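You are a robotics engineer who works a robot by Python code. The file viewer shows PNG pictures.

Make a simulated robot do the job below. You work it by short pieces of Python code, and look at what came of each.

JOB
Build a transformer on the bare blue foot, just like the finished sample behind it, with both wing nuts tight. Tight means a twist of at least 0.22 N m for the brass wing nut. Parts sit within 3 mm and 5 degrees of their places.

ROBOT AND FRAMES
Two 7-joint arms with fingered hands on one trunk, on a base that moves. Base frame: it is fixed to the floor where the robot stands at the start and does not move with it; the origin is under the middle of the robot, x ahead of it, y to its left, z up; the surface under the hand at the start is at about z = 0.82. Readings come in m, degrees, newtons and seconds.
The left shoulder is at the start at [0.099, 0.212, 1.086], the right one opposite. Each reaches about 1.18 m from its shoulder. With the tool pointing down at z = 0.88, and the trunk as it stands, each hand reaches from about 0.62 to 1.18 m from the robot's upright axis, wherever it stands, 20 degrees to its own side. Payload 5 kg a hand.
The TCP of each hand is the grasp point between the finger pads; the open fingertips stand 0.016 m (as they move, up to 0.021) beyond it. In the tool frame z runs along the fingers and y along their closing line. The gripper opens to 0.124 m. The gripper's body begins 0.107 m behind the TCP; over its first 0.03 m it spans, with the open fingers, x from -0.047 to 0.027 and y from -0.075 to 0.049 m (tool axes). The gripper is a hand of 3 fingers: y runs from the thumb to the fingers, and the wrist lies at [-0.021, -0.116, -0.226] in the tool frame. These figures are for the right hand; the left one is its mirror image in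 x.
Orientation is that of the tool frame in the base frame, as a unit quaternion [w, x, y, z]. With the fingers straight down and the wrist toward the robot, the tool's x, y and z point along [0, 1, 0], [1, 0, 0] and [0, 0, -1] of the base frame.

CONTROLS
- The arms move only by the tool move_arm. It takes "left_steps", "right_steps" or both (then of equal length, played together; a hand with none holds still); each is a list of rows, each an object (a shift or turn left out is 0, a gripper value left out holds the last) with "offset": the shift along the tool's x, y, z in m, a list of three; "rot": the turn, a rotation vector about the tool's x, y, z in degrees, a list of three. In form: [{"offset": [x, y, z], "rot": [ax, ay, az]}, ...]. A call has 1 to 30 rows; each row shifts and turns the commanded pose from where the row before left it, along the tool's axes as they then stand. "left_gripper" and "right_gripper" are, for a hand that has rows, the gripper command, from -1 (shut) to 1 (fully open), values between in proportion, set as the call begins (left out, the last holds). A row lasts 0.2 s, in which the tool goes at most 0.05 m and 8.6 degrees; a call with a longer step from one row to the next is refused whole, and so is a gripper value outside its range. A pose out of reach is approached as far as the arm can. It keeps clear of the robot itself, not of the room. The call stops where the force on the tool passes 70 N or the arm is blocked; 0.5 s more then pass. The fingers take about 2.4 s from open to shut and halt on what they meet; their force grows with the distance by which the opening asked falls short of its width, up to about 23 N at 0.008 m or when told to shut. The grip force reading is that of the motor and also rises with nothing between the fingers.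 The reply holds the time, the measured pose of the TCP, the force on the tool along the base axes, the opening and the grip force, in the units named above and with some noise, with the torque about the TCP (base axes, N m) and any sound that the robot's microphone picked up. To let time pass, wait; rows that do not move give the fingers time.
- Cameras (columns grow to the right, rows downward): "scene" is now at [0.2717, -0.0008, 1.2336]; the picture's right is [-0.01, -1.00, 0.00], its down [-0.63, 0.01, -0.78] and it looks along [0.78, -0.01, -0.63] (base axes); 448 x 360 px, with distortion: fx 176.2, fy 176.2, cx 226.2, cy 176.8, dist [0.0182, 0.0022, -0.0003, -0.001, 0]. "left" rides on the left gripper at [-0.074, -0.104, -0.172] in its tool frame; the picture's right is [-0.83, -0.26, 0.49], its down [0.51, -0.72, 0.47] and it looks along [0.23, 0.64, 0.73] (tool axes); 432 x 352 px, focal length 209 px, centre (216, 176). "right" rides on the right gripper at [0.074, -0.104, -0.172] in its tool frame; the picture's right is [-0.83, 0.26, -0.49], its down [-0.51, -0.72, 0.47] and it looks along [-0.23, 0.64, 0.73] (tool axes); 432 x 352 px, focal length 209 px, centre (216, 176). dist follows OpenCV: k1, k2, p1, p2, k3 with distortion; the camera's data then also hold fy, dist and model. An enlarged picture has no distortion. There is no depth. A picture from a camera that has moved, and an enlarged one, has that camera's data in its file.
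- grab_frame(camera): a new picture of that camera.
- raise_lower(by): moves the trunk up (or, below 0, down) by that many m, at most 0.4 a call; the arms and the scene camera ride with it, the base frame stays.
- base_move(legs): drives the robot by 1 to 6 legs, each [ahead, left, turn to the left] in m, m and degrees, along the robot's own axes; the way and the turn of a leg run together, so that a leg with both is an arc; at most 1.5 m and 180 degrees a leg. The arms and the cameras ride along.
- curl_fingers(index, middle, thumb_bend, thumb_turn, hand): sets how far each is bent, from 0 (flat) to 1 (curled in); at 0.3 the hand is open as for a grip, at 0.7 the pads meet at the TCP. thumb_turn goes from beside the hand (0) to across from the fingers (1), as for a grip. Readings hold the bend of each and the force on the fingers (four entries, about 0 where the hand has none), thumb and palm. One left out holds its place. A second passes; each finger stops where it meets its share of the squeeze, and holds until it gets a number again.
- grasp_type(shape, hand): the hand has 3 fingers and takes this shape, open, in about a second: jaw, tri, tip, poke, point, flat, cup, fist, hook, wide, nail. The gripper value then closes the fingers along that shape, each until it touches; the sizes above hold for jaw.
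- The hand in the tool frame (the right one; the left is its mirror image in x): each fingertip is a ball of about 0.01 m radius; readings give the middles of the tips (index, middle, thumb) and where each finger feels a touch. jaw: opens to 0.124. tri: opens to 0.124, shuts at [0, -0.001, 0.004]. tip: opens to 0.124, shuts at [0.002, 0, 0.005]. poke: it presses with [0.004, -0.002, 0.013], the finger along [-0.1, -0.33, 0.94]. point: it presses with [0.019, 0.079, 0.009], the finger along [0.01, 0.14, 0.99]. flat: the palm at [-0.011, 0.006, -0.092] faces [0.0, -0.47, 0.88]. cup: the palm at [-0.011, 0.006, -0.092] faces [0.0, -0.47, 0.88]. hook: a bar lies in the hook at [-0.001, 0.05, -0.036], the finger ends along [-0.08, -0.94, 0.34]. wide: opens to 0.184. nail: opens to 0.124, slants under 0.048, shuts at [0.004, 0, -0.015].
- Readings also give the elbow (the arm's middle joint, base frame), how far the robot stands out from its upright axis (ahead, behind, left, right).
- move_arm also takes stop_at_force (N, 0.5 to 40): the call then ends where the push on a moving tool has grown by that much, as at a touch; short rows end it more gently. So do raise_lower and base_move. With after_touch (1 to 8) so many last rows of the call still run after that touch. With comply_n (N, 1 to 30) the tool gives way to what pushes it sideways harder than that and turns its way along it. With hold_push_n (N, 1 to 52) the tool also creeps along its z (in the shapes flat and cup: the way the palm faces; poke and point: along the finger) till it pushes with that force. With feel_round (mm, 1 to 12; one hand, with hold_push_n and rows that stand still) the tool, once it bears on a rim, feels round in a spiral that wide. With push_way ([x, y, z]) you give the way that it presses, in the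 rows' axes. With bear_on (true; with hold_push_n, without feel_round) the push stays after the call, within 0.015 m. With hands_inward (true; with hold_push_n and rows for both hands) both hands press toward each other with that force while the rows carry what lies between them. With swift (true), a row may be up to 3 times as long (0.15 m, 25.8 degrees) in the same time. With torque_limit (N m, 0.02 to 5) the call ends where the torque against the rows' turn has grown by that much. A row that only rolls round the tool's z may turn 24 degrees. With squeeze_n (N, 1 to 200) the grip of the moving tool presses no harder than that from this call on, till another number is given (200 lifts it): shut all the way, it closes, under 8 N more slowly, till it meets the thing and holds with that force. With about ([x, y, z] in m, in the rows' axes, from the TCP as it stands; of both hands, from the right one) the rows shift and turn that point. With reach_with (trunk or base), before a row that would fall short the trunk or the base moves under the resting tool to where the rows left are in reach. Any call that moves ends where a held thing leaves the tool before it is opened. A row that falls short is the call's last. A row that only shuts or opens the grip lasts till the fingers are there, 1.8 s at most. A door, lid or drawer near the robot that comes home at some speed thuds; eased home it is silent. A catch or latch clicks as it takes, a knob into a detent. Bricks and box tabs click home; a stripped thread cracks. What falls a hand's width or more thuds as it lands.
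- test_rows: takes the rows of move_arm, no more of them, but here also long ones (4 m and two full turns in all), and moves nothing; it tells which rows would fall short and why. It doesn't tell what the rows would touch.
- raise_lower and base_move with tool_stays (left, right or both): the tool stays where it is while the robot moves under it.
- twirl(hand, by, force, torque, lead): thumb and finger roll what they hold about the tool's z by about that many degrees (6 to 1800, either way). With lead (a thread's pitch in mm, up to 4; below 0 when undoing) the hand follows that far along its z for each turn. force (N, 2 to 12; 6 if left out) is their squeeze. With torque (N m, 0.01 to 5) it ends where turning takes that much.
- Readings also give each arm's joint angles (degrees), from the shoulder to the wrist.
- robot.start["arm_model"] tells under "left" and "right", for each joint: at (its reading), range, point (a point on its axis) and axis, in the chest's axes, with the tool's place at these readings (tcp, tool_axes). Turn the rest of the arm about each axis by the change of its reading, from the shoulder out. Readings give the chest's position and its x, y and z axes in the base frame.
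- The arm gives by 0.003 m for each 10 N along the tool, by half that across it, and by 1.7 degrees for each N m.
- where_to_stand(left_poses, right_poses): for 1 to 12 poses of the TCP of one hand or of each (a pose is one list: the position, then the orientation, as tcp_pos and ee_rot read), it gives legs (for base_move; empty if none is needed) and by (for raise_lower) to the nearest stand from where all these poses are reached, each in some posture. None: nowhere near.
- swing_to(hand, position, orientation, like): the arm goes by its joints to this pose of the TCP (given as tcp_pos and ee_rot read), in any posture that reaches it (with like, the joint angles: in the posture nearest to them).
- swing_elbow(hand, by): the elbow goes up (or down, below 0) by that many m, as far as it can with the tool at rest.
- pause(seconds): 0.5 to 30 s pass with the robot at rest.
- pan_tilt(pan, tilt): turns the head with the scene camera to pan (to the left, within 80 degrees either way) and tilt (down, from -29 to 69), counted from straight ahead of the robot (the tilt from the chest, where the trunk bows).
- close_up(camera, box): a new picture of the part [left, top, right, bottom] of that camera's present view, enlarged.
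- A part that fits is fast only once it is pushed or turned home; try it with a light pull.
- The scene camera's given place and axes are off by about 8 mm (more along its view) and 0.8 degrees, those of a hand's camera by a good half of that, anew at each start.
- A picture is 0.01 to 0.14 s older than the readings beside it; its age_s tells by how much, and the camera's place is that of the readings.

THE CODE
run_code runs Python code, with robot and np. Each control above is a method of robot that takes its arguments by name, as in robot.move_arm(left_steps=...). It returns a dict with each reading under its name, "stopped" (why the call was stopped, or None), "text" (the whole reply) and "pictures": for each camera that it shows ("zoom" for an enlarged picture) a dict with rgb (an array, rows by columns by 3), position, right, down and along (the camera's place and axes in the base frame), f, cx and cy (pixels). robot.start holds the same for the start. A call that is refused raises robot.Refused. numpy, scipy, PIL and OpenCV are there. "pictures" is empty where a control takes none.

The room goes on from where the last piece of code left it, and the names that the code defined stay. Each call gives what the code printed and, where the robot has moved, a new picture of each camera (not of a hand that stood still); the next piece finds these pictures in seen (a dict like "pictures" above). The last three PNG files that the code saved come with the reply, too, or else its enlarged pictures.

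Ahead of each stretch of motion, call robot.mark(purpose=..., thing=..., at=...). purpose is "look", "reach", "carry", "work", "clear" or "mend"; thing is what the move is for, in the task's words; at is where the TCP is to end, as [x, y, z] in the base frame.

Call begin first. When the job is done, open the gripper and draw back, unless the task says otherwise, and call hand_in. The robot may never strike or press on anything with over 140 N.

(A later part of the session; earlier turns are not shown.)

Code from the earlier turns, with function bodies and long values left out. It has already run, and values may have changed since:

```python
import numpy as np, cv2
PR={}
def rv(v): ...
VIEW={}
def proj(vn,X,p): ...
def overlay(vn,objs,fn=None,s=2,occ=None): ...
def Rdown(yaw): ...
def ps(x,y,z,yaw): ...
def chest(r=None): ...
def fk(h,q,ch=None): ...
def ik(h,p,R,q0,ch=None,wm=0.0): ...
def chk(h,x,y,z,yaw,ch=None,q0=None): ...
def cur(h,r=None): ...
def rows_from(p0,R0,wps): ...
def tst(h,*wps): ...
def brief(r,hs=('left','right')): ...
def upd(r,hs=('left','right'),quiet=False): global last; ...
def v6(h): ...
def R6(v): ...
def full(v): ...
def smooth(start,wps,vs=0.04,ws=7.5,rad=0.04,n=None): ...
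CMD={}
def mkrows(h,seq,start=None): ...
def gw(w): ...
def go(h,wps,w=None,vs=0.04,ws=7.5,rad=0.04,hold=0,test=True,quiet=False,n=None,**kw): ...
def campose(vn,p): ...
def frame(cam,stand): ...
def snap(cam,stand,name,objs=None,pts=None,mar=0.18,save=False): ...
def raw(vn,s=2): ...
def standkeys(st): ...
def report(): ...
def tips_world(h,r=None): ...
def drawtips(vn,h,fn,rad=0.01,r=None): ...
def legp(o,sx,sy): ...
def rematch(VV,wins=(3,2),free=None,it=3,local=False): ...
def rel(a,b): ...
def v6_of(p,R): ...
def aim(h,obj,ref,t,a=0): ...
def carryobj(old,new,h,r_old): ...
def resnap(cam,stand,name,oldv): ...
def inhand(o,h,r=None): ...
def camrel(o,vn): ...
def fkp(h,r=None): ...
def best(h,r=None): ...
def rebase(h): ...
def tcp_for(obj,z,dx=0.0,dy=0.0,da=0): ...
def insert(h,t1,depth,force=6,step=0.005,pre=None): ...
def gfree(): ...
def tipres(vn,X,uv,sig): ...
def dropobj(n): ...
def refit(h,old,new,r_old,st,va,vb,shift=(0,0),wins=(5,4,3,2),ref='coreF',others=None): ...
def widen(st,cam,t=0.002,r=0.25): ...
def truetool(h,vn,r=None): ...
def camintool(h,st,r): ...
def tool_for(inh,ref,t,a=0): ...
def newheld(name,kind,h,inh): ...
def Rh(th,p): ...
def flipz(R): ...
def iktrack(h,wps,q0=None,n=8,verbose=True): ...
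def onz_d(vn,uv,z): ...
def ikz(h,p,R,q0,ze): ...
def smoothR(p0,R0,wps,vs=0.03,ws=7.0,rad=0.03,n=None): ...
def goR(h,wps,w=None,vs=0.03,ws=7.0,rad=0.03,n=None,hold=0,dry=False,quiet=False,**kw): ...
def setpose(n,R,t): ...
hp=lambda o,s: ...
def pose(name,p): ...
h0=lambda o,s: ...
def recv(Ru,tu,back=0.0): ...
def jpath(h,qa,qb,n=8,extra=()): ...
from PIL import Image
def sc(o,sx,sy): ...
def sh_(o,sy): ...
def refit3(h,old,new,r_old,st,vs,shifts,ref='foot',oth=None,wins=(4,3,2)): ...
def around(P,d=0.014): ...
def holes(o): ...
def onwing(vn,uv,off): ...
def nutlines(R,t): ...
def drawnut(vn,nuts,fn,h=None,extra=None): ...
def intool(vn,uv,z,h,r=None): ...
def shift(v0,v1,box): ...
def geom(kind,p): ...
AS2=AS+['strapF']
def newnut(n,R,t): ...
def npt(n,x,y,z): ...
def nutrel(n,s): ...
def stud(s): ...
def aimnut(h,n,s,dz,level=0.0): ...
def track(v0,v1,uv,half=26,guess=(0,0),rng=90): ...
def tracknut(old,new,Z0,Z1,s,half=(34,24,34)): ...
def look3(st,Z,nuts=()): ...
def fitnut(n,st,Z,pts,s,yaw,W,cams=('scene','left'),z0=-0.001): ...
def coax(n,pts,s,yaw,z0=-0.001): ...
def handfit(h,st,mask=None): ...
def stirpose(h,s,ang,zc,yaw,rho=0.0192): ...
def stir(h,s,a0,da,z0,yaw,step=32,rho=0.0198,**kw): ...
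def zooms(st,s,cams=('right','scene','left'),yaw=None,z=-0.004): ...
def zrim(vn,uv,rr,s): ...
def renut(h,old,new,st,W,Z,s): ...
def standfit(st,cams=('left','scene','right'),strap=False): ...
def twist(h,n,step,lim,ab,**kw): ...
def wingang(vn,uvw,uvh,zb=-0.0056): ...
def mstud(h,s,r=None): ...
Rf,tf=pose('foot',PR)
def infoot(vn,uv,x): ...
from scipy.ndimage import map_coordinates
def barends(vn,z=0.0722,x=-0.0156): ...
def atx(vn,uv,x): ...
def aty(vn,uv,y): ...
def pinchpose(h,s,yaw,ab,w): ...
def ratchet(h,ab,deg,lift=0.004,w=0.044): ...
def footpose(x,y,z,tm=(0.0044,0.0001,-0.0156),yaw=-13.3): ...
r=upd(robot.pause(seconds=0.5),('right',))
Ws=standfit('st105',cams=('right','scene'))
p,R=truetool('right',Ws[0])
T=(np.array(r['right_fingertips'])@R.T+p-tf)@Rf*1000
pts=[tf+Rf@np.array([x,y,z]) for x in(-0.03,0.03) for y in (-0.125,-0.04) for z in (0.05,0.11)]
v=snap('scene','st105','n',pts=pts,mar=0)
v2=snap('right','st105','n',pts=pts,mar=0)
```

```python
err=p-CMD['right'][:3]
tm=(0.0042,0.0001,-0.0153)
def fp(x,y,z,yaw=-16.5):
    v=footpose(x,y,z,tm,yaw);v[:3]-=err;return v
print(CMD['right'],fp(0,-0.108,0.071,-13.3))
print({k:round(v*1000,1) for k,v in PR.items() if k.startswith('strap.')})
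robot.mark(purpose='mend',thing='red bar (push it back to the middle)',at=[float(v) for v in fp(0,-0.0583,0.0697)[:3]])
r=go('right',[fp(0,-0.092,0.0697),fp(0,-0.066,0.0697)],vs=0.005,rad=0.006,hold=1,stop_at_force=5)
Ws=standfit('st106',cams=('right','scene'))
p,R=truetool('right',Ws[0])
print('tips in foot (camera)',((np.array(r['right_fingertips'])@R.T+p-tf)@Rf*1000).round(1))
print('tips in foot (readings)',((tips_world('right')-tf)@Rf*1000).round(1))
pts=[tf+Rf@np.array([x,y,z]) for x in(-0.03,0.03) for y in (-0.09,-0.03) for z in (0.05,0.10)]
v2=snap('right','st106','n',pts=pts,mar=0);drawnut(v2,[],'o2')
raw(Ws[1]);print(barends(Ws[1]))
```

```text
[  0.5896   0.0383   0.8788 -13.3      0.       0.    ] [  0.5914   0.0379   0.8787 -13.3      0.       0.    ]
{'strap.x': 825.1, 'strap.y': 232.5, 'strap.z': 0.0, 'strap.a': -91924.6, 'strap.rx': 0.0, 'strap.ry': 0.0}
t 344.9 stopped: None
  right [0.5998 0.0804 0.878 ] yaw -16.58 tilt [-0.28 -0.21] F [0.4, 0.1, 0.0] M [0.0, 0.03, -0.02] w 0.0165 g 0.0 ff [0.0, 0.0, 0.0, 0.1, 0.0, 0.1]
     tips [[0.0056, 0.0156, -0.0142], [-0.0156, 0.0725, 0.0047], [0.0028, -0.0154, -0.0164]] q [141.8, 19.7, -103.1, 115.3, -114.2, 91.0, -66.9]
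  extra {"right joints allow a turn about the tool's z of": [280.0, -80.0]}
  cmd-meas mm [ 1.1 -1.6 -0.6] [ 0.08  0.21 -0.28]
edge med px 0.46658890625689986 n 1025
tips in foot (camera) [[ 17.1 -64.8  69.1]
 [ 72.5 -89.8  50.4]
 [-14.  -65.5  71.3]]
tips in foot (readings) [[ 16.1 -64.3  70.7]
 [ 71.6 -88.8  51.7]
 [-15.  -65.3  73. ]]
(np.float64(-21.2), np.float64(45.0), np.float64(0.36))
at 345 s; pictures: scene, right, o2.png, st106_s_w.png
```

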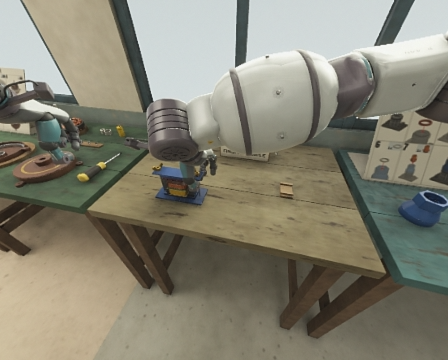

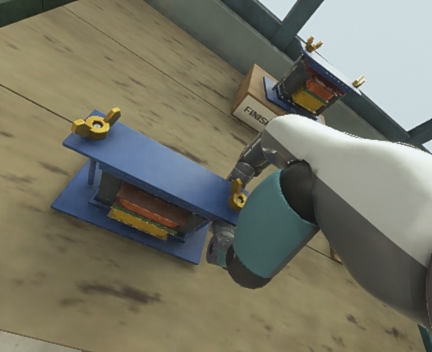

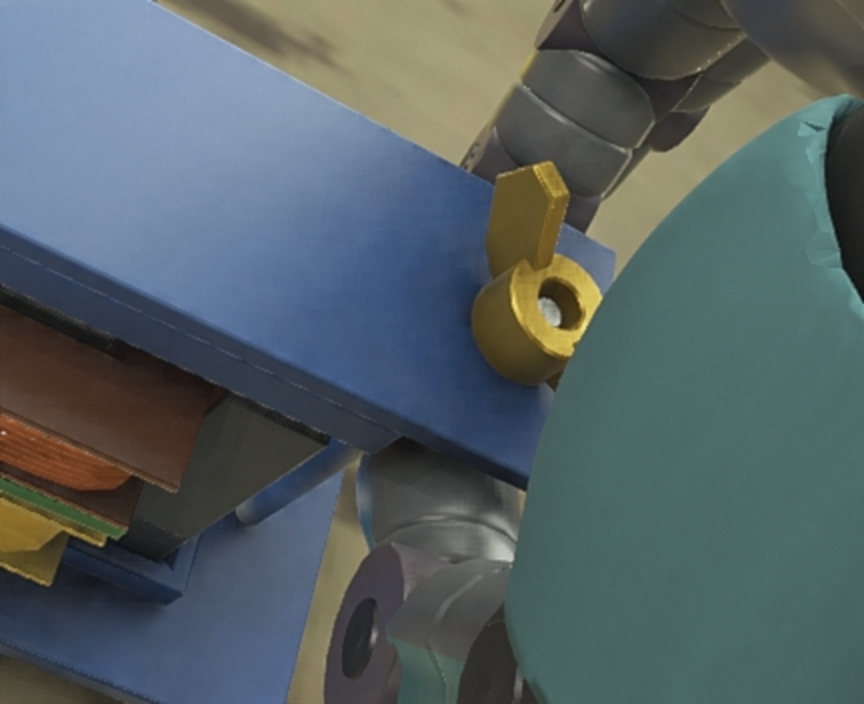

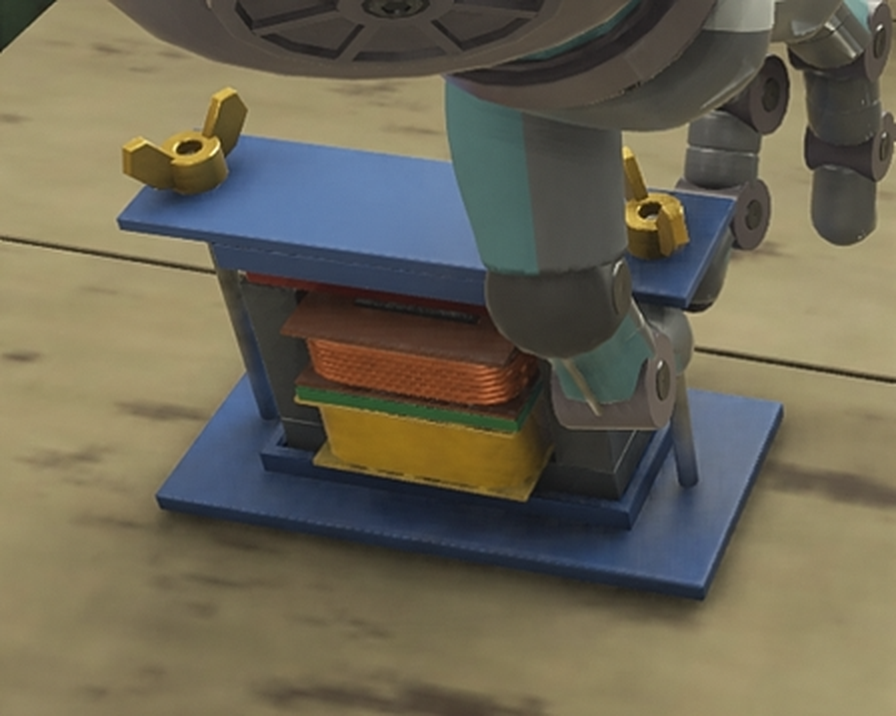

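```python
c=CMD['right'].copy();d=Rf@np.array([-0.001,0.007,-0.0005])
seq=[c+np.r_[d*k/9,0,0,0] for k in range(1,10)];seq+=[seq[-1]]*2
r=upd(robot.move_arm(right_steps=mkrows('right',seq),stop_at_force=9),('right',))
if not r['stopped']: CMD['right']=seq[-1].copy()
Ws=standfit('st107',cams=('right','scene'))
p,R=truetool('right',Ws[0])
print('tips in foot (camera)',((np.array(r['right_fingertips'])@R.T+p-tf)@Rf*1000).round(1))
print('tips in foot (readings)',((tips_world('right')-tf)@Rf*1000).round(1))
v2=snap('right','st107','n',pts=pts,mar=0);drawnut(v2,[],'o2')
raw(Ws[1]);print(barends(Ws[1]))
```

```text
t 347.3 stopped: None
  right [0.5988 0.087  0.8773] yaw -16.58 tilt [-0.34 -0.11] F [-1.0, -4.3, -0.1] M [0.08, -0.01, 0.02] w 0.0174 g 2.1 ff [2.4, 0.0, 0.0, 0.0, 1.8, 0.0]
     tips [[0.0047, 0.016, -0.0141], [-0.0156, 0.0725, 0.0047], [0.0022, -0.016, -0.0168]] q [141.6, 18.9, -103.0, 114.9, -114.1, 91.1, -66.5]
  extra {'left_mean force': [-0.4, -0.17, 0.08], 'right_mean force': [-0.75, -4.11, -0.45], 'right_touch': [[0.0132, 0.0153, -0.0156], None, [0.0113, -0.0131, -0.0171]], "right joints allow a turn about the tool's z of": [280.0, -80.0]}
edge med px 0.45893619900750043 n 1004
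tips in foot (camera) [[ 15.  -60.1  66.4]
 [ 70.  -84.1  47.6]
 [-17.1 -60.4  69.2]]
tips in foot (readings) [[ 14.  -59.1  69.9]
 [ 69.1 -82.6  50.8]
 [-18.1 -59.7  72.7]]
(np.float64(-13.6), np.float64(44.8), np.float64(0.36))
at 347 s; pictures: scene, right, o2.png, st107_s_w.png
```

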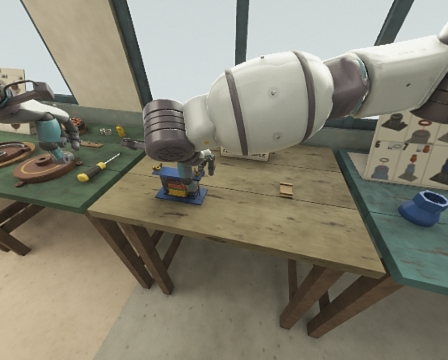

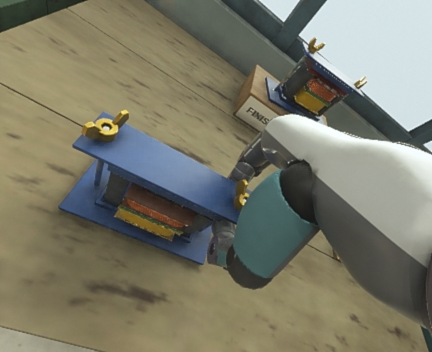

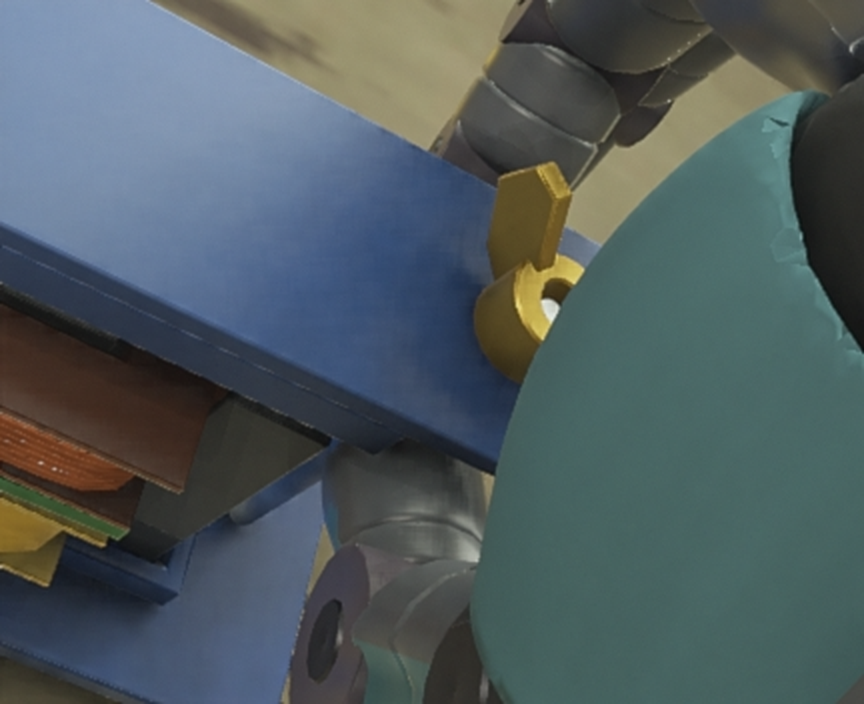

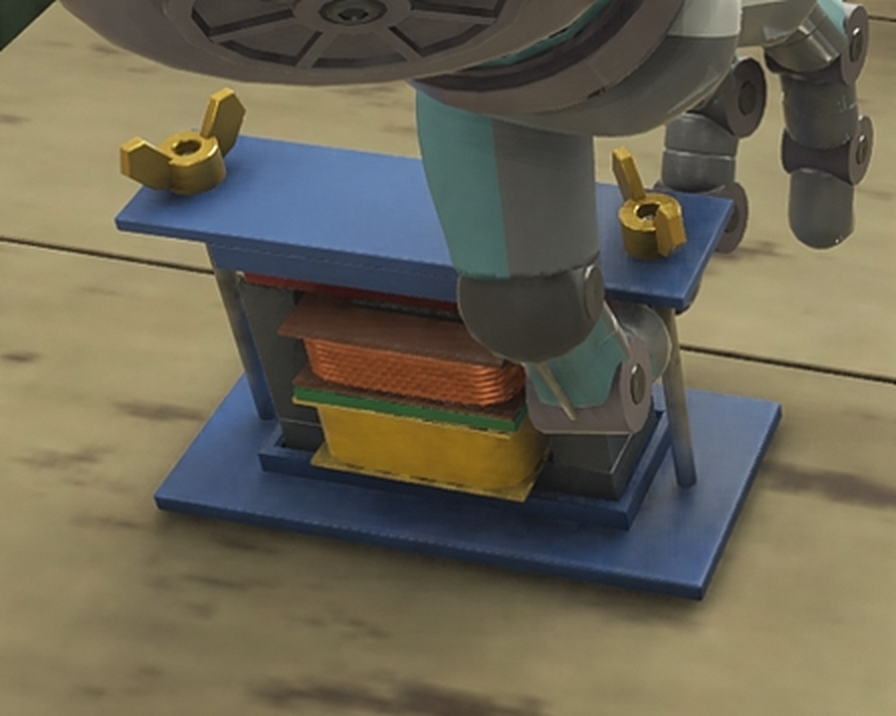

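```python
c=CMD['right'].copy();d=Rf@np.array([0.001,0.004,0.0])
seq=[c+np.r_[d*k/7,0,0,0] for k in range(1,8)];seq+=[seq[-1]]*2
r=upd(robot.move_arm(right_steps=mkrows('right',seq),stop_at_force=7.5),('right',))
if not r['stopped']: CMD['right']=seq[-1].copy()
Ws=standfit('st108',cams=('right','scene'))
p,R=truetool('right',Ws[0])
print('tips in foot (camera)',((np.array(r['right_fingertips'])@R.T+p-tf)@Rf*1000).round(1))
print('tips in foot (readings)',((tips_world('right')-tf)@Rf*1000).round(1))
v2=snap('right','st108','n',pts=pts,mar=0);drawnut(v2,[],'o2')
raw(Ws[1]);print(barends(Ws[1]))
```

```text
t 349.3 stopped: None
  right [0.6011 0.0873 0.8773] yaw -16.67 tilt [-0.16  0.02] F [-4.3, -10.3, 0.9] M [0.19, -0.09, -0.06] w 0.0175 g 5.3 ff [7.3, 0.0, 0.0, 0.0, 3.8, 0.1]
     tips [[0.0047, 0.016, -0.0141], [-0.0156, 0.0725, 0.0047], [0.0022, -0.016, -0.0168]] q [141.5, 18.7, -103.0, 114.5, -114.2, 91.1, -66.5]
  extra {'left_mean force': [0.02, -0.6, 0.29], 'right_mean force': [-4.85, -10.46, 0.47], 'right_touch': [[0.0128, 0.0147, -0.0146], None, [0.0104, -0.0125, -0.0168]], "right joints allow a turn about the tool's z of": [280.0, -80.0]}
edge med px 0.4870893125493061 n 1002
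tips in foot (camera) [[ 17.5 -59.5  66.6]
 [ 72.5 -83.5  47.7]
 [-14.6 -59.9  69.4]]
tips in foot (readings) [[ 16.1 -58.3  69.9]
 [ 71.2 -81.9  51. ]
 [-16.  -58.9  72.7]]
(np.float64(-12.6), np.float64(45.2), np.float64(0.35))
at 349 s; pictures: scene, o2.png, st108_s_w.png
```

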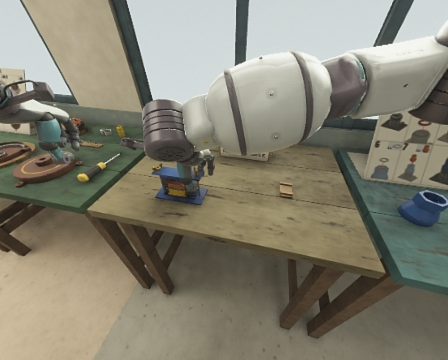

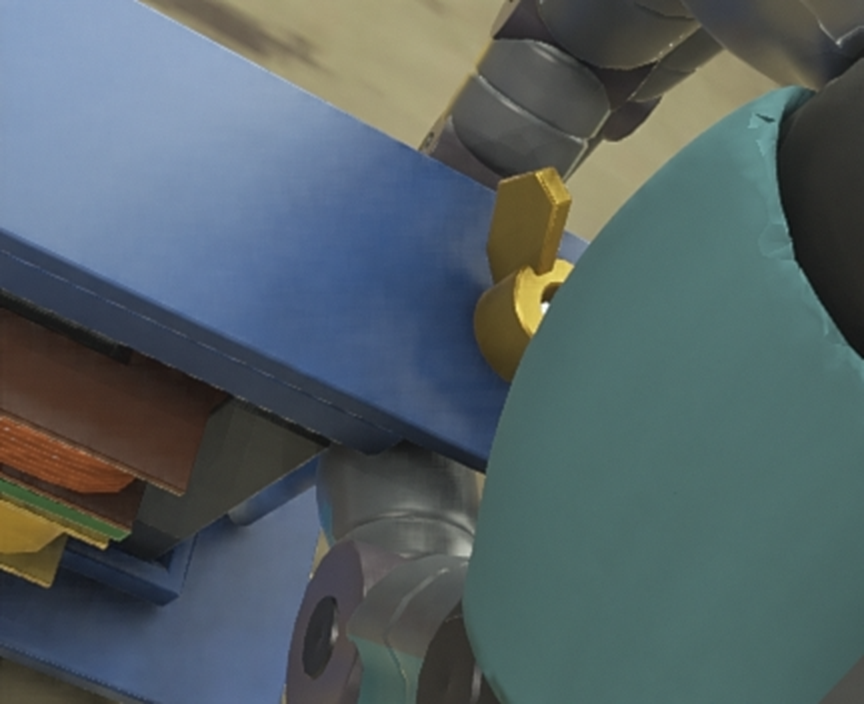

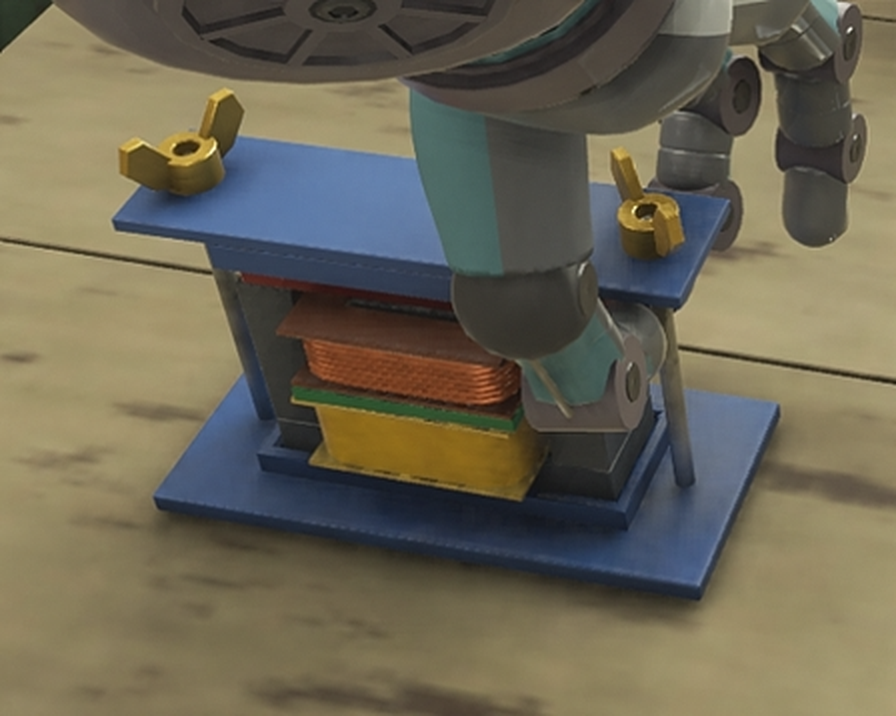

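```python
r=upd(robot.pause(seconds=1.0),('right',))
def prof(vn,z,x,y0,y1):
    ys=np.arange(y0,y1,0.0002);X=tf+np.c_[0*ys+x,ys,0*ys+z]@Rf.T;uv=proj(vn,X,PR)
    im=VIEW[vn]['pic']['rgb'].astype(float);return ys,np.array([map_coordinates(im[...,i],[uv[:,1]-0.5,uv[:,0]-0.5],order=1) for i in range(3)]).T
v=resnap('scene','st109','w','st104_s_w')
import cv2
A=VIEW['st104_s_w']['pic']['rgb'];B=VIEW[v]['pic']['rgb']
def shift(box):
    x0,y0,x1,y1=[b//2 for b in box];a=cv2.cvtColor(A,cv2.COLOR_RGB2GRAY).astype(np.float32);b=cv2.cvtColor(B,cv2.COLOR_RGB2GRAY).astype(np.float32)
    M=np.array([[1,0,x0],[0,1,y0]],np.float32)
    try: _,M=cv2.findTransformECC(a[y0:y1,x0:x1],b,M,cv2.MOTION_TRANSLATION,(3,100,1e-6),None,1)
    except Exception as e: return None
    return np.round([2*(M[0,2]-x0),2*(M[1,2]-y0)],2)
for n_,b in dict(table=(20,200,110,480),table2=(280,620,560,712),footL=(140,470,210,530),footR=(680,560,730,610),strapL=(100,195,160,240),nutL=(110,70,260,190),coil=(290,330,400,440),barL=(232,262,290,290),coreL=(250,380,310,450)).items(): print(n_,shift(b))
Image.fromarray(np.concatenate([A[110:170,90:170],B[110:170,90:170]],1)).resize((1280,480),Image.LANCZOS).save('o0.png')
```

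```text
t 350.3 stopped: None
  right [0.6011 0.0874 0.8773] yaw -16.67 tilt [-0.16  0.02] F [-3.4, -10.8, 1.4] M [0.18, -0.05, -0.09] w 0.0175 g 5.3 ff [7.2, 0.0, 0.1, 0.1, 3.8, 0.1]
     tips [[0.0047, 0.016, -0.0141], [-0.0156, 0.0725, 0.0047], [0.0022, -0.016, -0.0168]] q [141.5, 18.7, -103.0, 114.5, -114.2, 91.1, -66.5]
  extra {'left_mean force': [0.12, -0.09, 0.07], 'right_mean force': [-4.2, -10.74, 0.82], 'right_touch': [[0.012, 0.0144, -0.016], None, [0.0102, -0.0127, -0.017]]}
table [-0.34  3.24]
table2 [-2.54  1.86]
footL [-0.53  2.78]
footR [-2.46  1.89]
strapL [-2.71  3.34]
nutL [-1.23  3.91]
coil [-2.21  2.7 ]
barL [-2.68  3.48]
coreL [-1.42  2.9 ]
at 350 s; pictures: scene, o0.png
```

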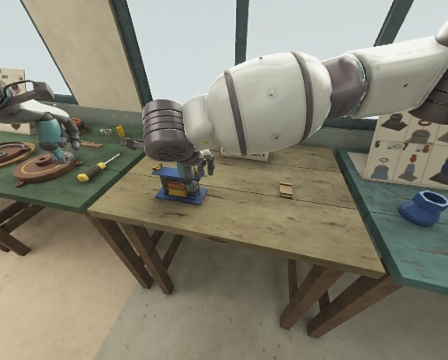

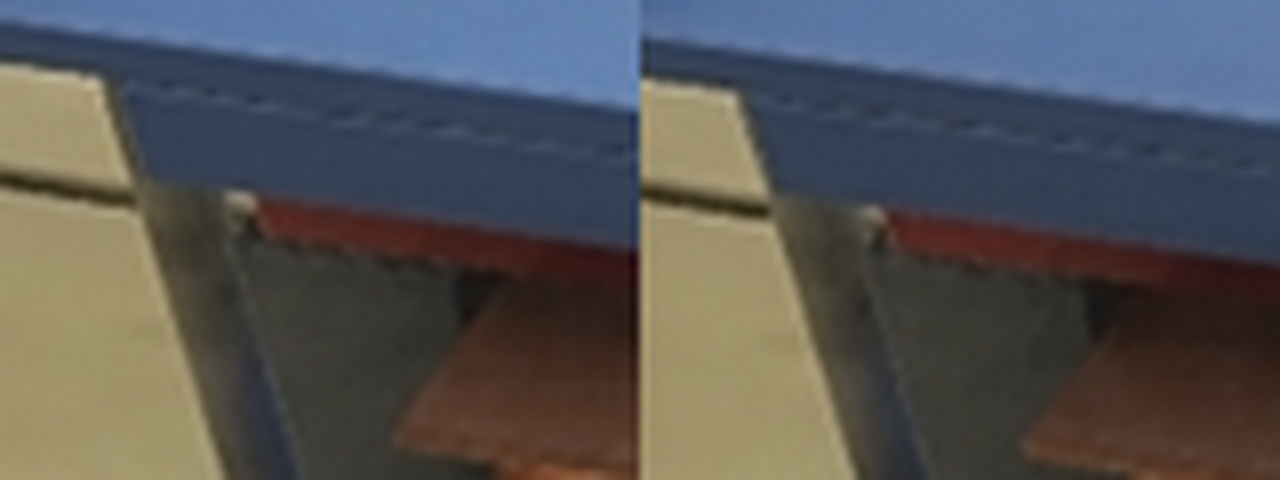

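```python
c=CMD['right'].copy();d=Rf@np.array([-0.0005,0.003,0.0])
seq=[c+np.r_[d*k/6,0,0,0] for k in range(1,7)];seq+=[seq[-1]]*2
r=upd(robot.move_arm(right_steps=mkrows('right',seq),stop_at_force=7),('right',))
if not r['stopped']: CMD['right']=seq[-1].copy()
def barcheck(st):
    global B
    v=resnap('scene',st,'w','st104_s_w');B=VIEW[v]['pic']['rgb']
    for n_,b in dict(table=(20,200,110,480),table2=(280,620,560,712),footL=(140,470,210,530),footR=(680,560,730,610),strapL=(100,195,160,240),nutL=(110,70,260,190),coil=(290,330,400,440),barL=(232,262,290,290),coreL=(250,380,310,450)).items(): print(n_,shift(b),end='; ')
    Image.fromarray(np.concatenate([A[110:170,90:170],B[110:170,90:170]],1)).resize((1280,480),Image.LANCZOS).save('o0.png');return v
v=barcheck('st110');raw(v)
Ws=standfit('st110',cams=('right','scene'));print(barends(Ws[1]))
v2=snap('right','st110','n',pts=pts,mar=0);drawnut(v2,[],'o2')
```

```text
t 352.1 stopped: None
  right [0.6018 0.0901 0.8761] yaw -16.74 tilt [-0.16  0.02] F [-6.2, -13.1, 1.7] M [0.24, -0.04, -0.07] w 0.018 g 7.2 ff [9.3, 0.0, 0.0, 0.0, 4.9, 0.0]
     tips [[0.0047, 0.016, -0.0141], [-0.0156, 0.0725, 0.0047], [0.0009, -0.0166, -0.0165]] q [141.4, 18.4, -102.9, 114.2, -114.2, 91.1, -66.5]
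  extra {'left_mean force': [-0.24, -0.01, -0.19], 'right_mean force': [-6.28, -12.98, 0.69], 'right_touch': [[0.0122, 0.0164, -0.0144], None, [0.0091, -0.0144, -0.0169]], "right joints allow a turn about the tool's z of": [280.0, -80.0]}
table [-2.83  3.04]; table2 [-1.39  1.65]; footL [-0.9   2.76]; footR [-3.22  1.91]; strapL [-8.6  3.2]; nutL [-1.84  4.01]; coil [-4.28  2.6 ]; barL [-7.52  3.65]; coreL [-2.61  2.74]; edge med px 0.46612192702999544 n 967
(np.float64(-10.2), np.float64(46.9), np.float64(0.35))
at 352 s; pictures: scene, o0.png, st110_s_w.png, o2.png
```

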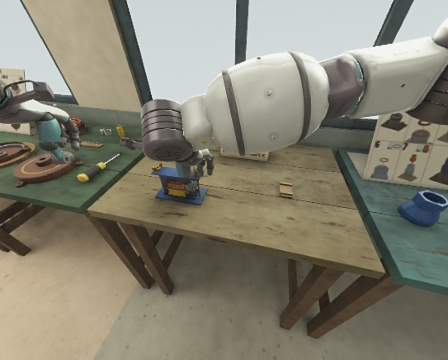

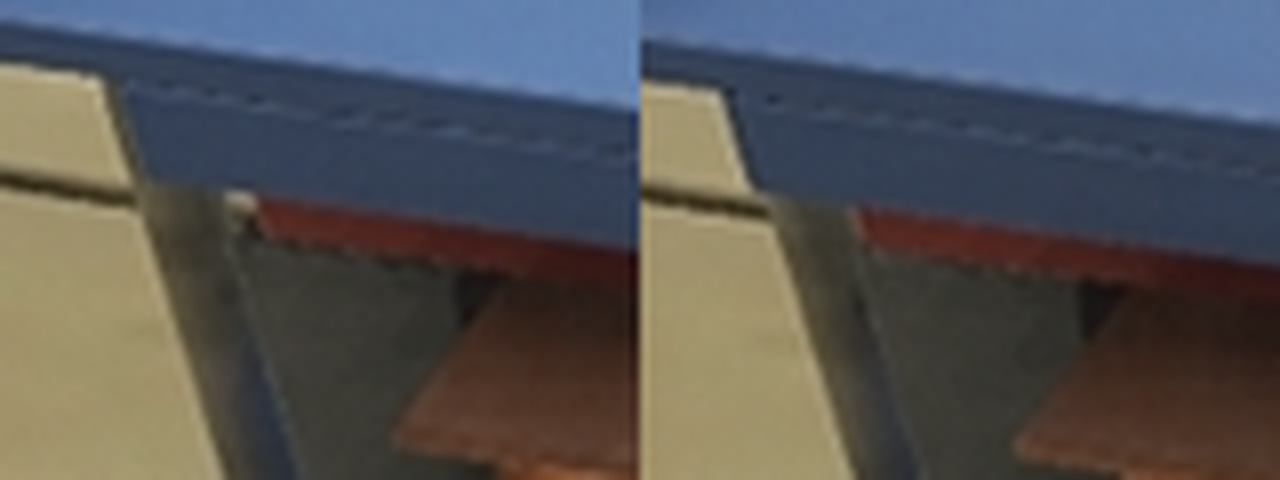

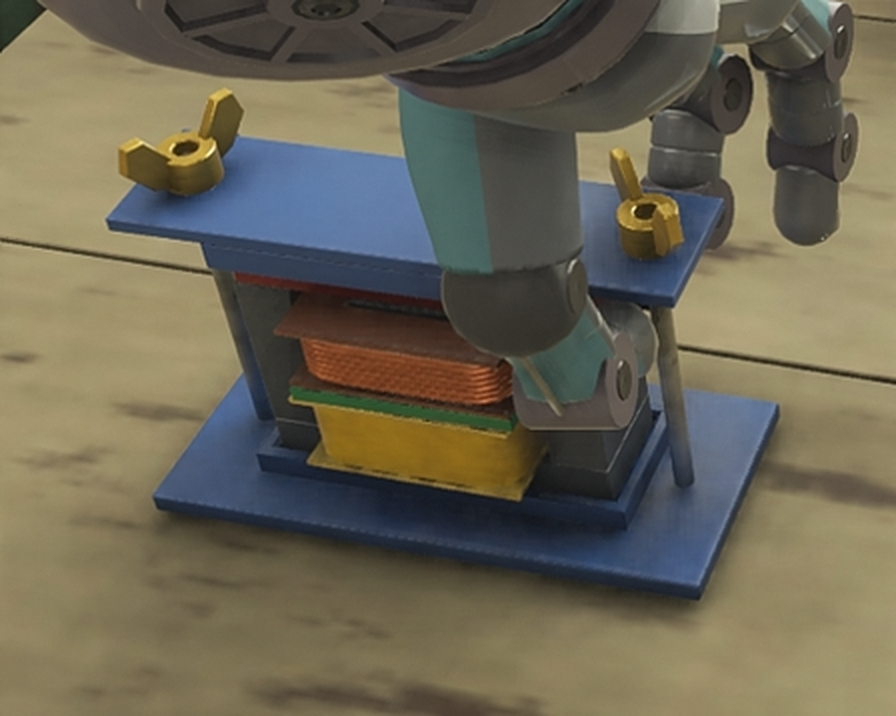

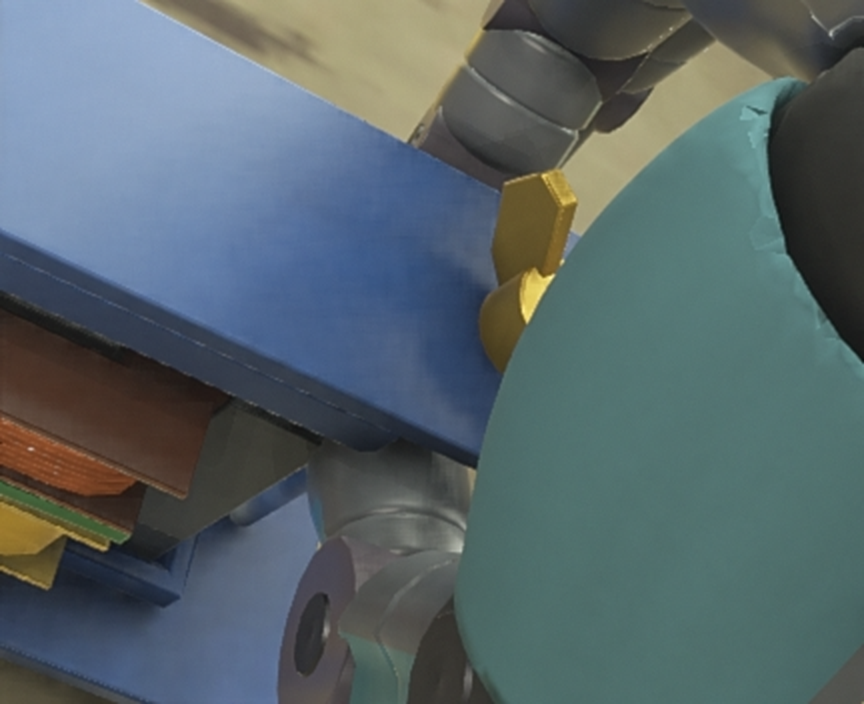

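```python
print({k:round(v*1000,2) for k,v in PR.items() if k.startswith('s_') or k.startswith('st') and '.' not in k})
print({k:round(v*1000,2) for k,v in PR.items() if '.' not in k})
for o in AS2[1:]: rel(o,'foot')
Ws=standfit('st111',cams=('right','scene'),strap=True)
print(barends(Ws[1]))
overlay(Ws[0],AS2,'o0');overlay(Ws[1],AS2,'o1')
```

```text
{}
{'zt': 821.44, 'fw': 71.52, 'fl': 155.69, 'fh': 5.49, 'rw': 41.54, 'rl': 105.76, 'rh': 7.39, 'iw': 35.5, 'il': 97.88, 'sy': 62.08, 'sh': 96.82, 'sr': 2.7, 'T': 31.62, 'L': 95.68, 'H': 62.14, 'leg': 15.63, 'mid': 31.59, 'yoke': 15.25, 'bh': 15.56, 'yW': 60.04, 'yL': 60.09, 'yw': 34.57, 'yl': 34.84, 'yh': 22.81, 'cW': 59.95, 'cL': 59.73, 'cw': 35.01, 'cl': 35.2, 'ch': 18.9, 'ft': 1.2, 'gW': 60.0, 'gL': 59.9, 'gw': 34.68, 'gl': 34.84, 'gh': 4.18, 'pw': 39.77, 'pl': 149.89, 'pt': 3.59, 'lh': 8.13, 'll': 102.61, 'lt': 2.66, 'hr': 3.86, 'nr': 7.3, 'nh': 8.5, 'ni': 3.0, 'wr': 17.0, 'wh': 21.0, 'wt': 3.0, 'lo': 39.46}
coreF in foot [-0.3  -0.49  7.35] rot [0. 0. 0.]
yelF in foot [-0.51 -0.14 22.77] rot [ 0.    0.   -0.74]
greenF in foot [-0.37  0.39 45.65] rot [0.   0.   0.96]
copF in foot [ 0.12 -0.27 49.7 ] rot [ 0.    0.   -0.46]
barF in foot [ 0.68  0.86 70.21] rot [0.   0.   0.09]
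strapF in foot [-0.02 -0.89 77.75] rot [-0.33  0.53  0.54]
edge med px 0.444617747134637 n 983
strapF in foot [-0.74 -0.32 78.87] rot [-0.76  0.46  0.15]
hole 1 [ -0.84  -0.22 -10.64]
hole -1 [-0.52 -0.21 -8.99]
(np.float64(-10.3), np.float64(46.8), np.float64(0.36))
at 352 s; pictures: o0.png, o1.png
```

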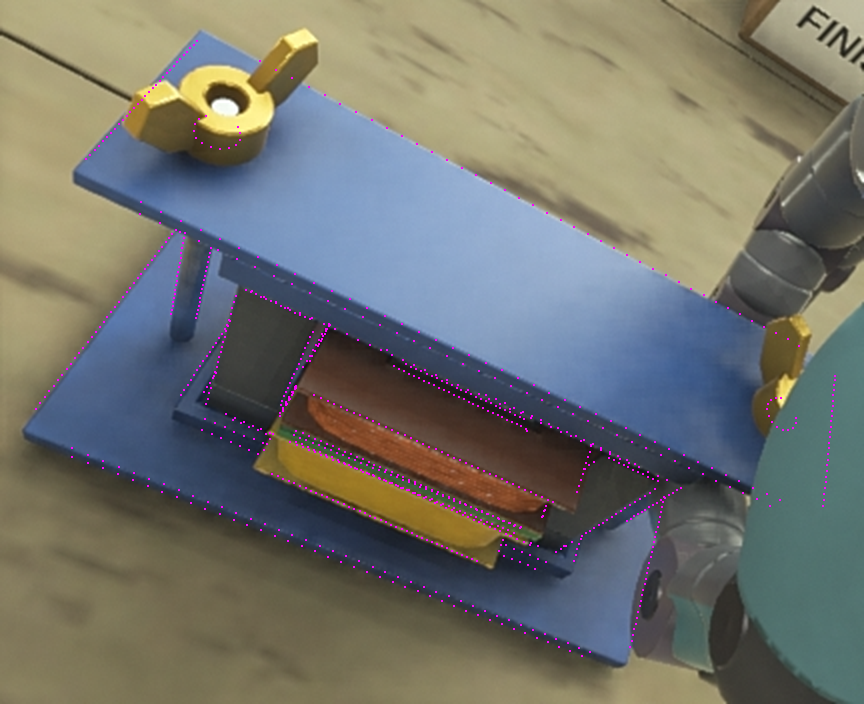

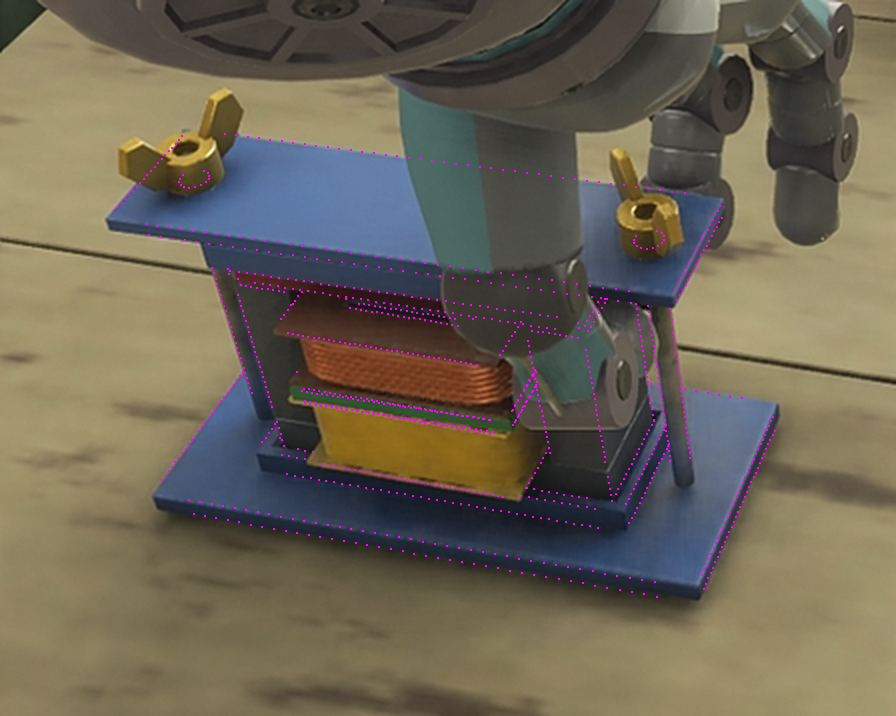

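```python
c=CMD['right'].copy();d=Rf@np.array([-0.0004,0.0018,0.0])
seq=[c+np.r_[d*k/4,0,0,0] for k in range(1,5)];seq+=[seq[-1]]*2
r=upd(robot.move_arm(right_steps=mkrows('right',seq),stop_at_force=6),('right',))
if not r['stopped']: CMD['right']=seq[-1].copy()
v=barcheck('st112');raw(v)
Ws=standfit('st112',cams=('right','scene'));print(barends(Ws[1]))
```

```text
t 353.5 stopped: None
  right [0.601  0.0914 0.8765] yaw -16.83 tilt [-0.14  0.18] F [-6.1, -16.8, 1.7] M [0.24, -0.08, -0.09] w 0.0182 g 7.7 ff [11.3, 0.0, 0.1, 0.1, 5.5, 0.0]
     tips [[0.0047, 0.016, -0.0141], [-0.0156, 0.0725, 0.0047], [0.0013, -0.016, -0.0165]] q [141.3, 18.3, -102.9, 114.1, -114.2, 91.2, -66.2]
  extra {'left_mean force': [-0.06, -0.17, -0.16], 'right_mean force': [-5.55, -15.94, 2.01], 'right_touch': [[0.0109, 0.0158, -0.0146], None, [0.0086, -0.0133, -0.0176]], "right joints allow a turn about the tool's z of": [280.0, -80.0]}
table [-4.31  3.32]; table2 [-2.76  2.1 ]; footL [-2.17  3.04]; footR [-4.57  1.97]; strapL [-10.05   3.58]; nutL [-3.48  4.61]; coil [-5.79  2.92]; barL [4.41 3.69]; coreL [-3.9   3.08]; edge med px 0.47703089515754754 n 994
(np.float64(-9.5), np.float64(46.8), np.float64(0.36))
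at 354 s; pictures: scene, o0.png, st112_s_w.png
```

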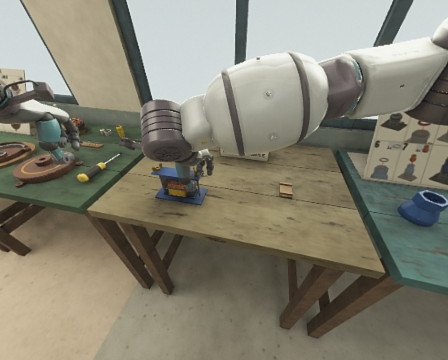

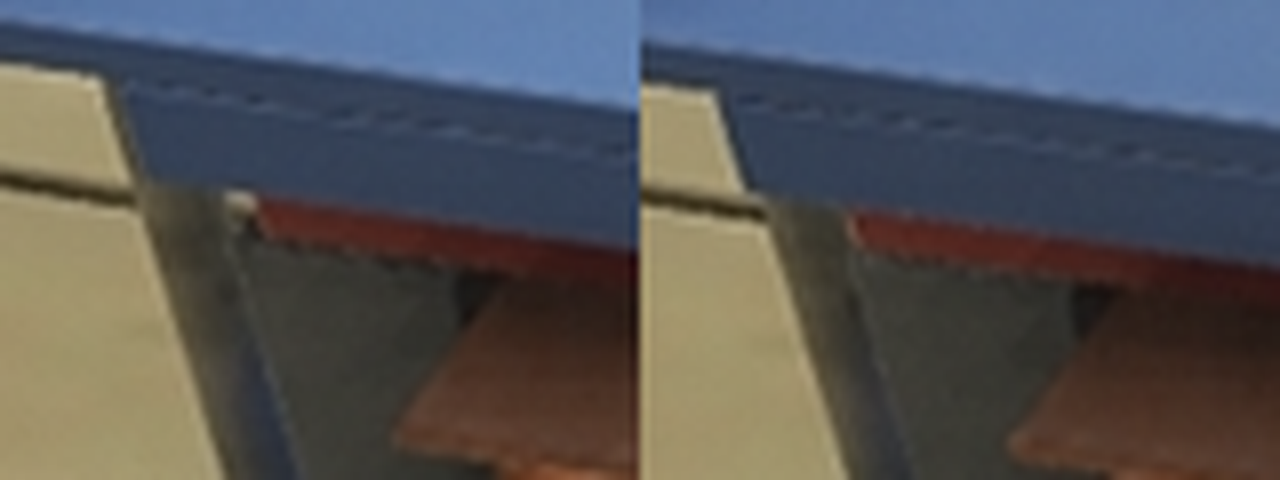

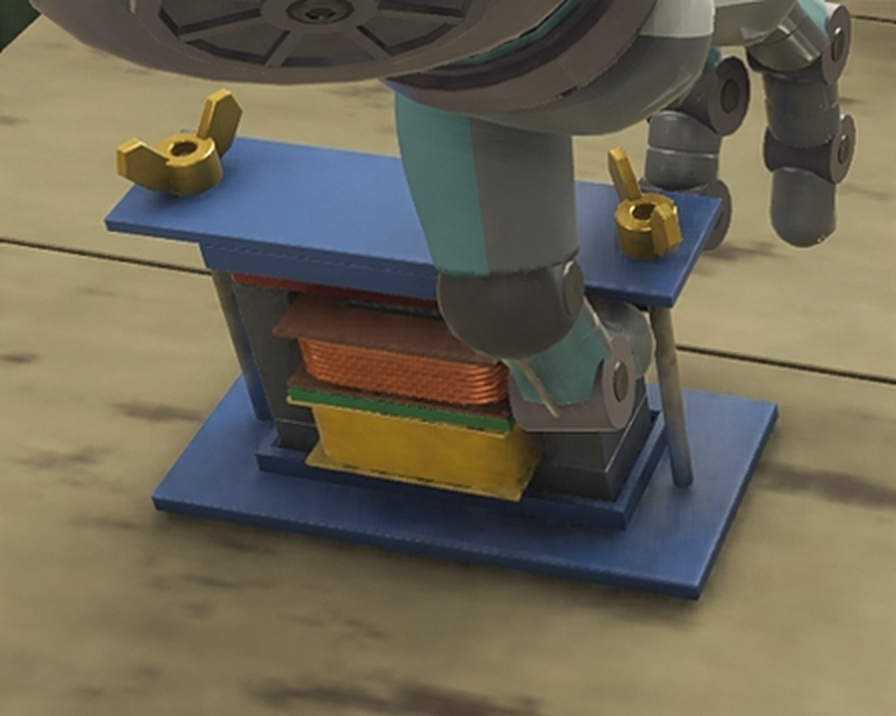

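```python
c=CMD['right'].copy();d=Rf@np.array([-0.0005,0.0027,0.0])
seq=[c+np.r_[d*k/5,0,0,0] for k in range(1,6)];seq+=[seq[-1]]*2
r=upd(robot.move_arm(right_steps=mkrows('right',seq),stop_at_force=7),('right',))
if not r['stopped']: CMD['right']=seq[-1].copy()
v=barcheck('st113');raw(v)
Ws=standfit('st113',cams=('right','scene'));print(barends(Ws[1]))
```

```text
t 355.1 stopped: None
  right [0.6023 0.0939 0.8771] yaw -16.83 tilt [-0.3   0.21] F [-4.2, -16.2, 0.0] M [0.26, -0.11, -0.09] w 0.0185 g 7.9 ff [10.6, 0.1, 0.0, 0.0, 5.7, 0.0]
     tips [[0.0046, 0.0176, -0.0138], [-0.0156, 0.0725, 0.0047], [0.0012, -0.0162, -0.0158]] q [141.3, 18.0, -102.8, 113.7, -114.1, 91.2, -66.4]
  extra {'left_mean force': [0.46, -0.22, 0.03], 'right_mean force': [-5.21, -16.12, 0.5], 'right_touch': [[0.0117, 0.0156, -0.0154], None, [0.0081, -0.013, -0.0164]], "right joints allow a turn about the tool's z of": [280.0, -80.0]}
table [-10.93   2.21]; table2 [-3.08  2.06]; footL [-8.32  3.11]; footR [-8.62 -2.95]; strapL [-17.49   3.43]; nutL [-11.15   3.76]; coil [-13.     1.04]; barL [6.79 4.58]; coreL [-10.96   1.86]; edge med px 0.621380915988817 n 981
(np.float64(-8.7), np.float64(47.5), np.float64(0.36))
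at 355 s; pictures: scene, o0.png, st113_s_w.png
```

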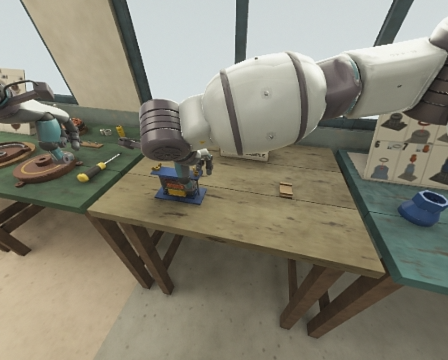

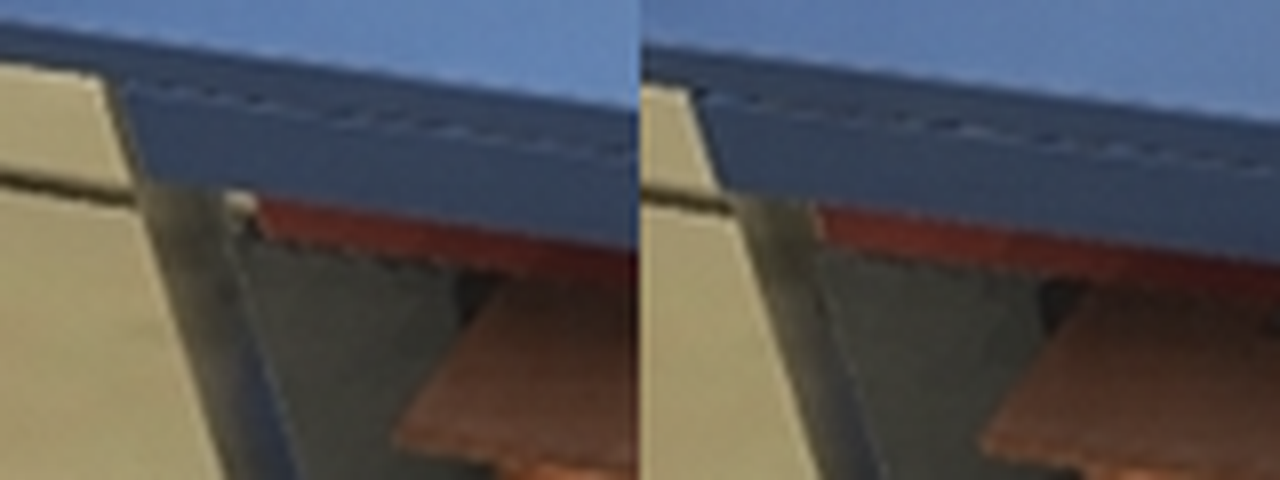

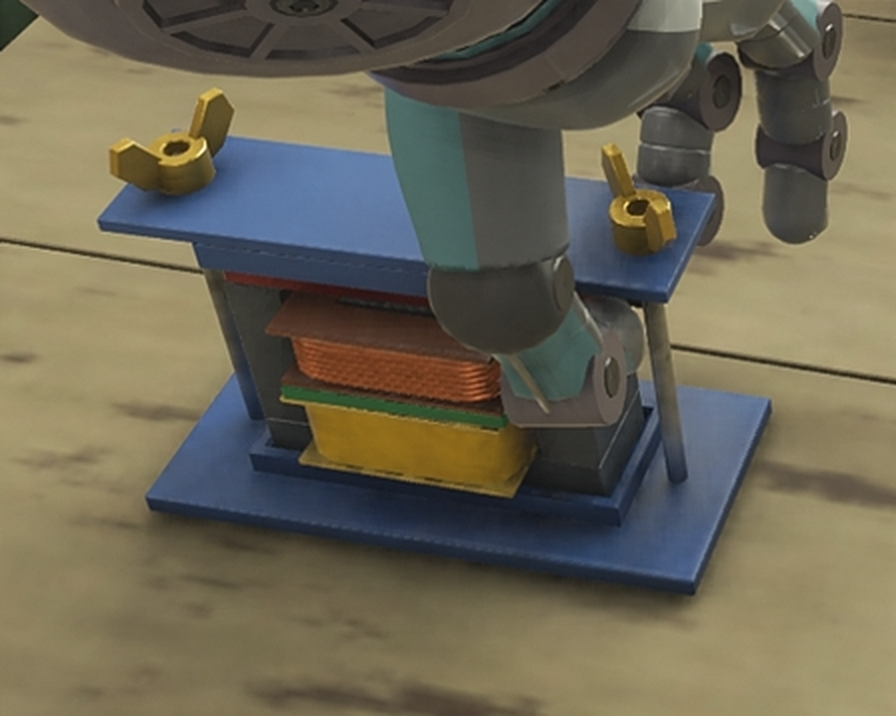

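```python
c=CMD['right'].copy();c0=c.copy()
w1=c+np.r_[Rf@np.array([0.0,-0.012,0]),0,0,0]
w2=c+np.r_[Rf@np.array([0.0,-0.052,0]),0,0,0]
w3=c+np.r_[Rf@np.array([0.0,-0.056,0.035]),10,0,0]
robot.mark(purpose='clear',thing='red bar',at=[float(v) for v in w3[:3]])
r=go('right',[w1,w2,w3],vs=0.012,rad=0.01)
v=barcheck('st114');raw(v)
```

```text
t 356.3 stopped: stopped in row 4 (right hand): the held thing left the tool; the commanded pose is now the measured one
  right [0.6007 0.083  0.8764] yaw -16.58 tilt [-0.37 -0.27] F [1.9, 1.0, 0.3] M [-0.02, -0.02, 0.01] w 0.0171 g 0.1 ff [0.1, 0.1, 0.0, 0.1, 0.0, 0.0]
     tips [[0.006, 0.0168, -0.0147], [-0.0156, 0.0725, 0.0047], [0.0021, -0.016, -0.0179]] q [141.5, 19.5, -103.2, 115.2, -114.3, 91.0, -66.8]
  extra {"right joints allow a turn about the tool's z of": [280.0, -80.0], 'stopped in row 4 (right hand)': 'the held thing left the tool; the commanded pose is now the measured one'}
  cmd-meas mm [ -9.8 -40.4  35.5] [10.08  0.27 -0.37]
table [-1.86  2.86]; table2 [4.84 3.55]; footL [-1.25  4.12]; footR [-0.57 -0.87]; strapL [-8.86  4.75]; nutL [-2.45  5.1 ]; coil [-4.62  2.59]; barL [4.05 3.4 ]; coreL [-3.22  3.15];
at 356 s; pictures: scene, right, o0.png, st114_s_w.png
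```

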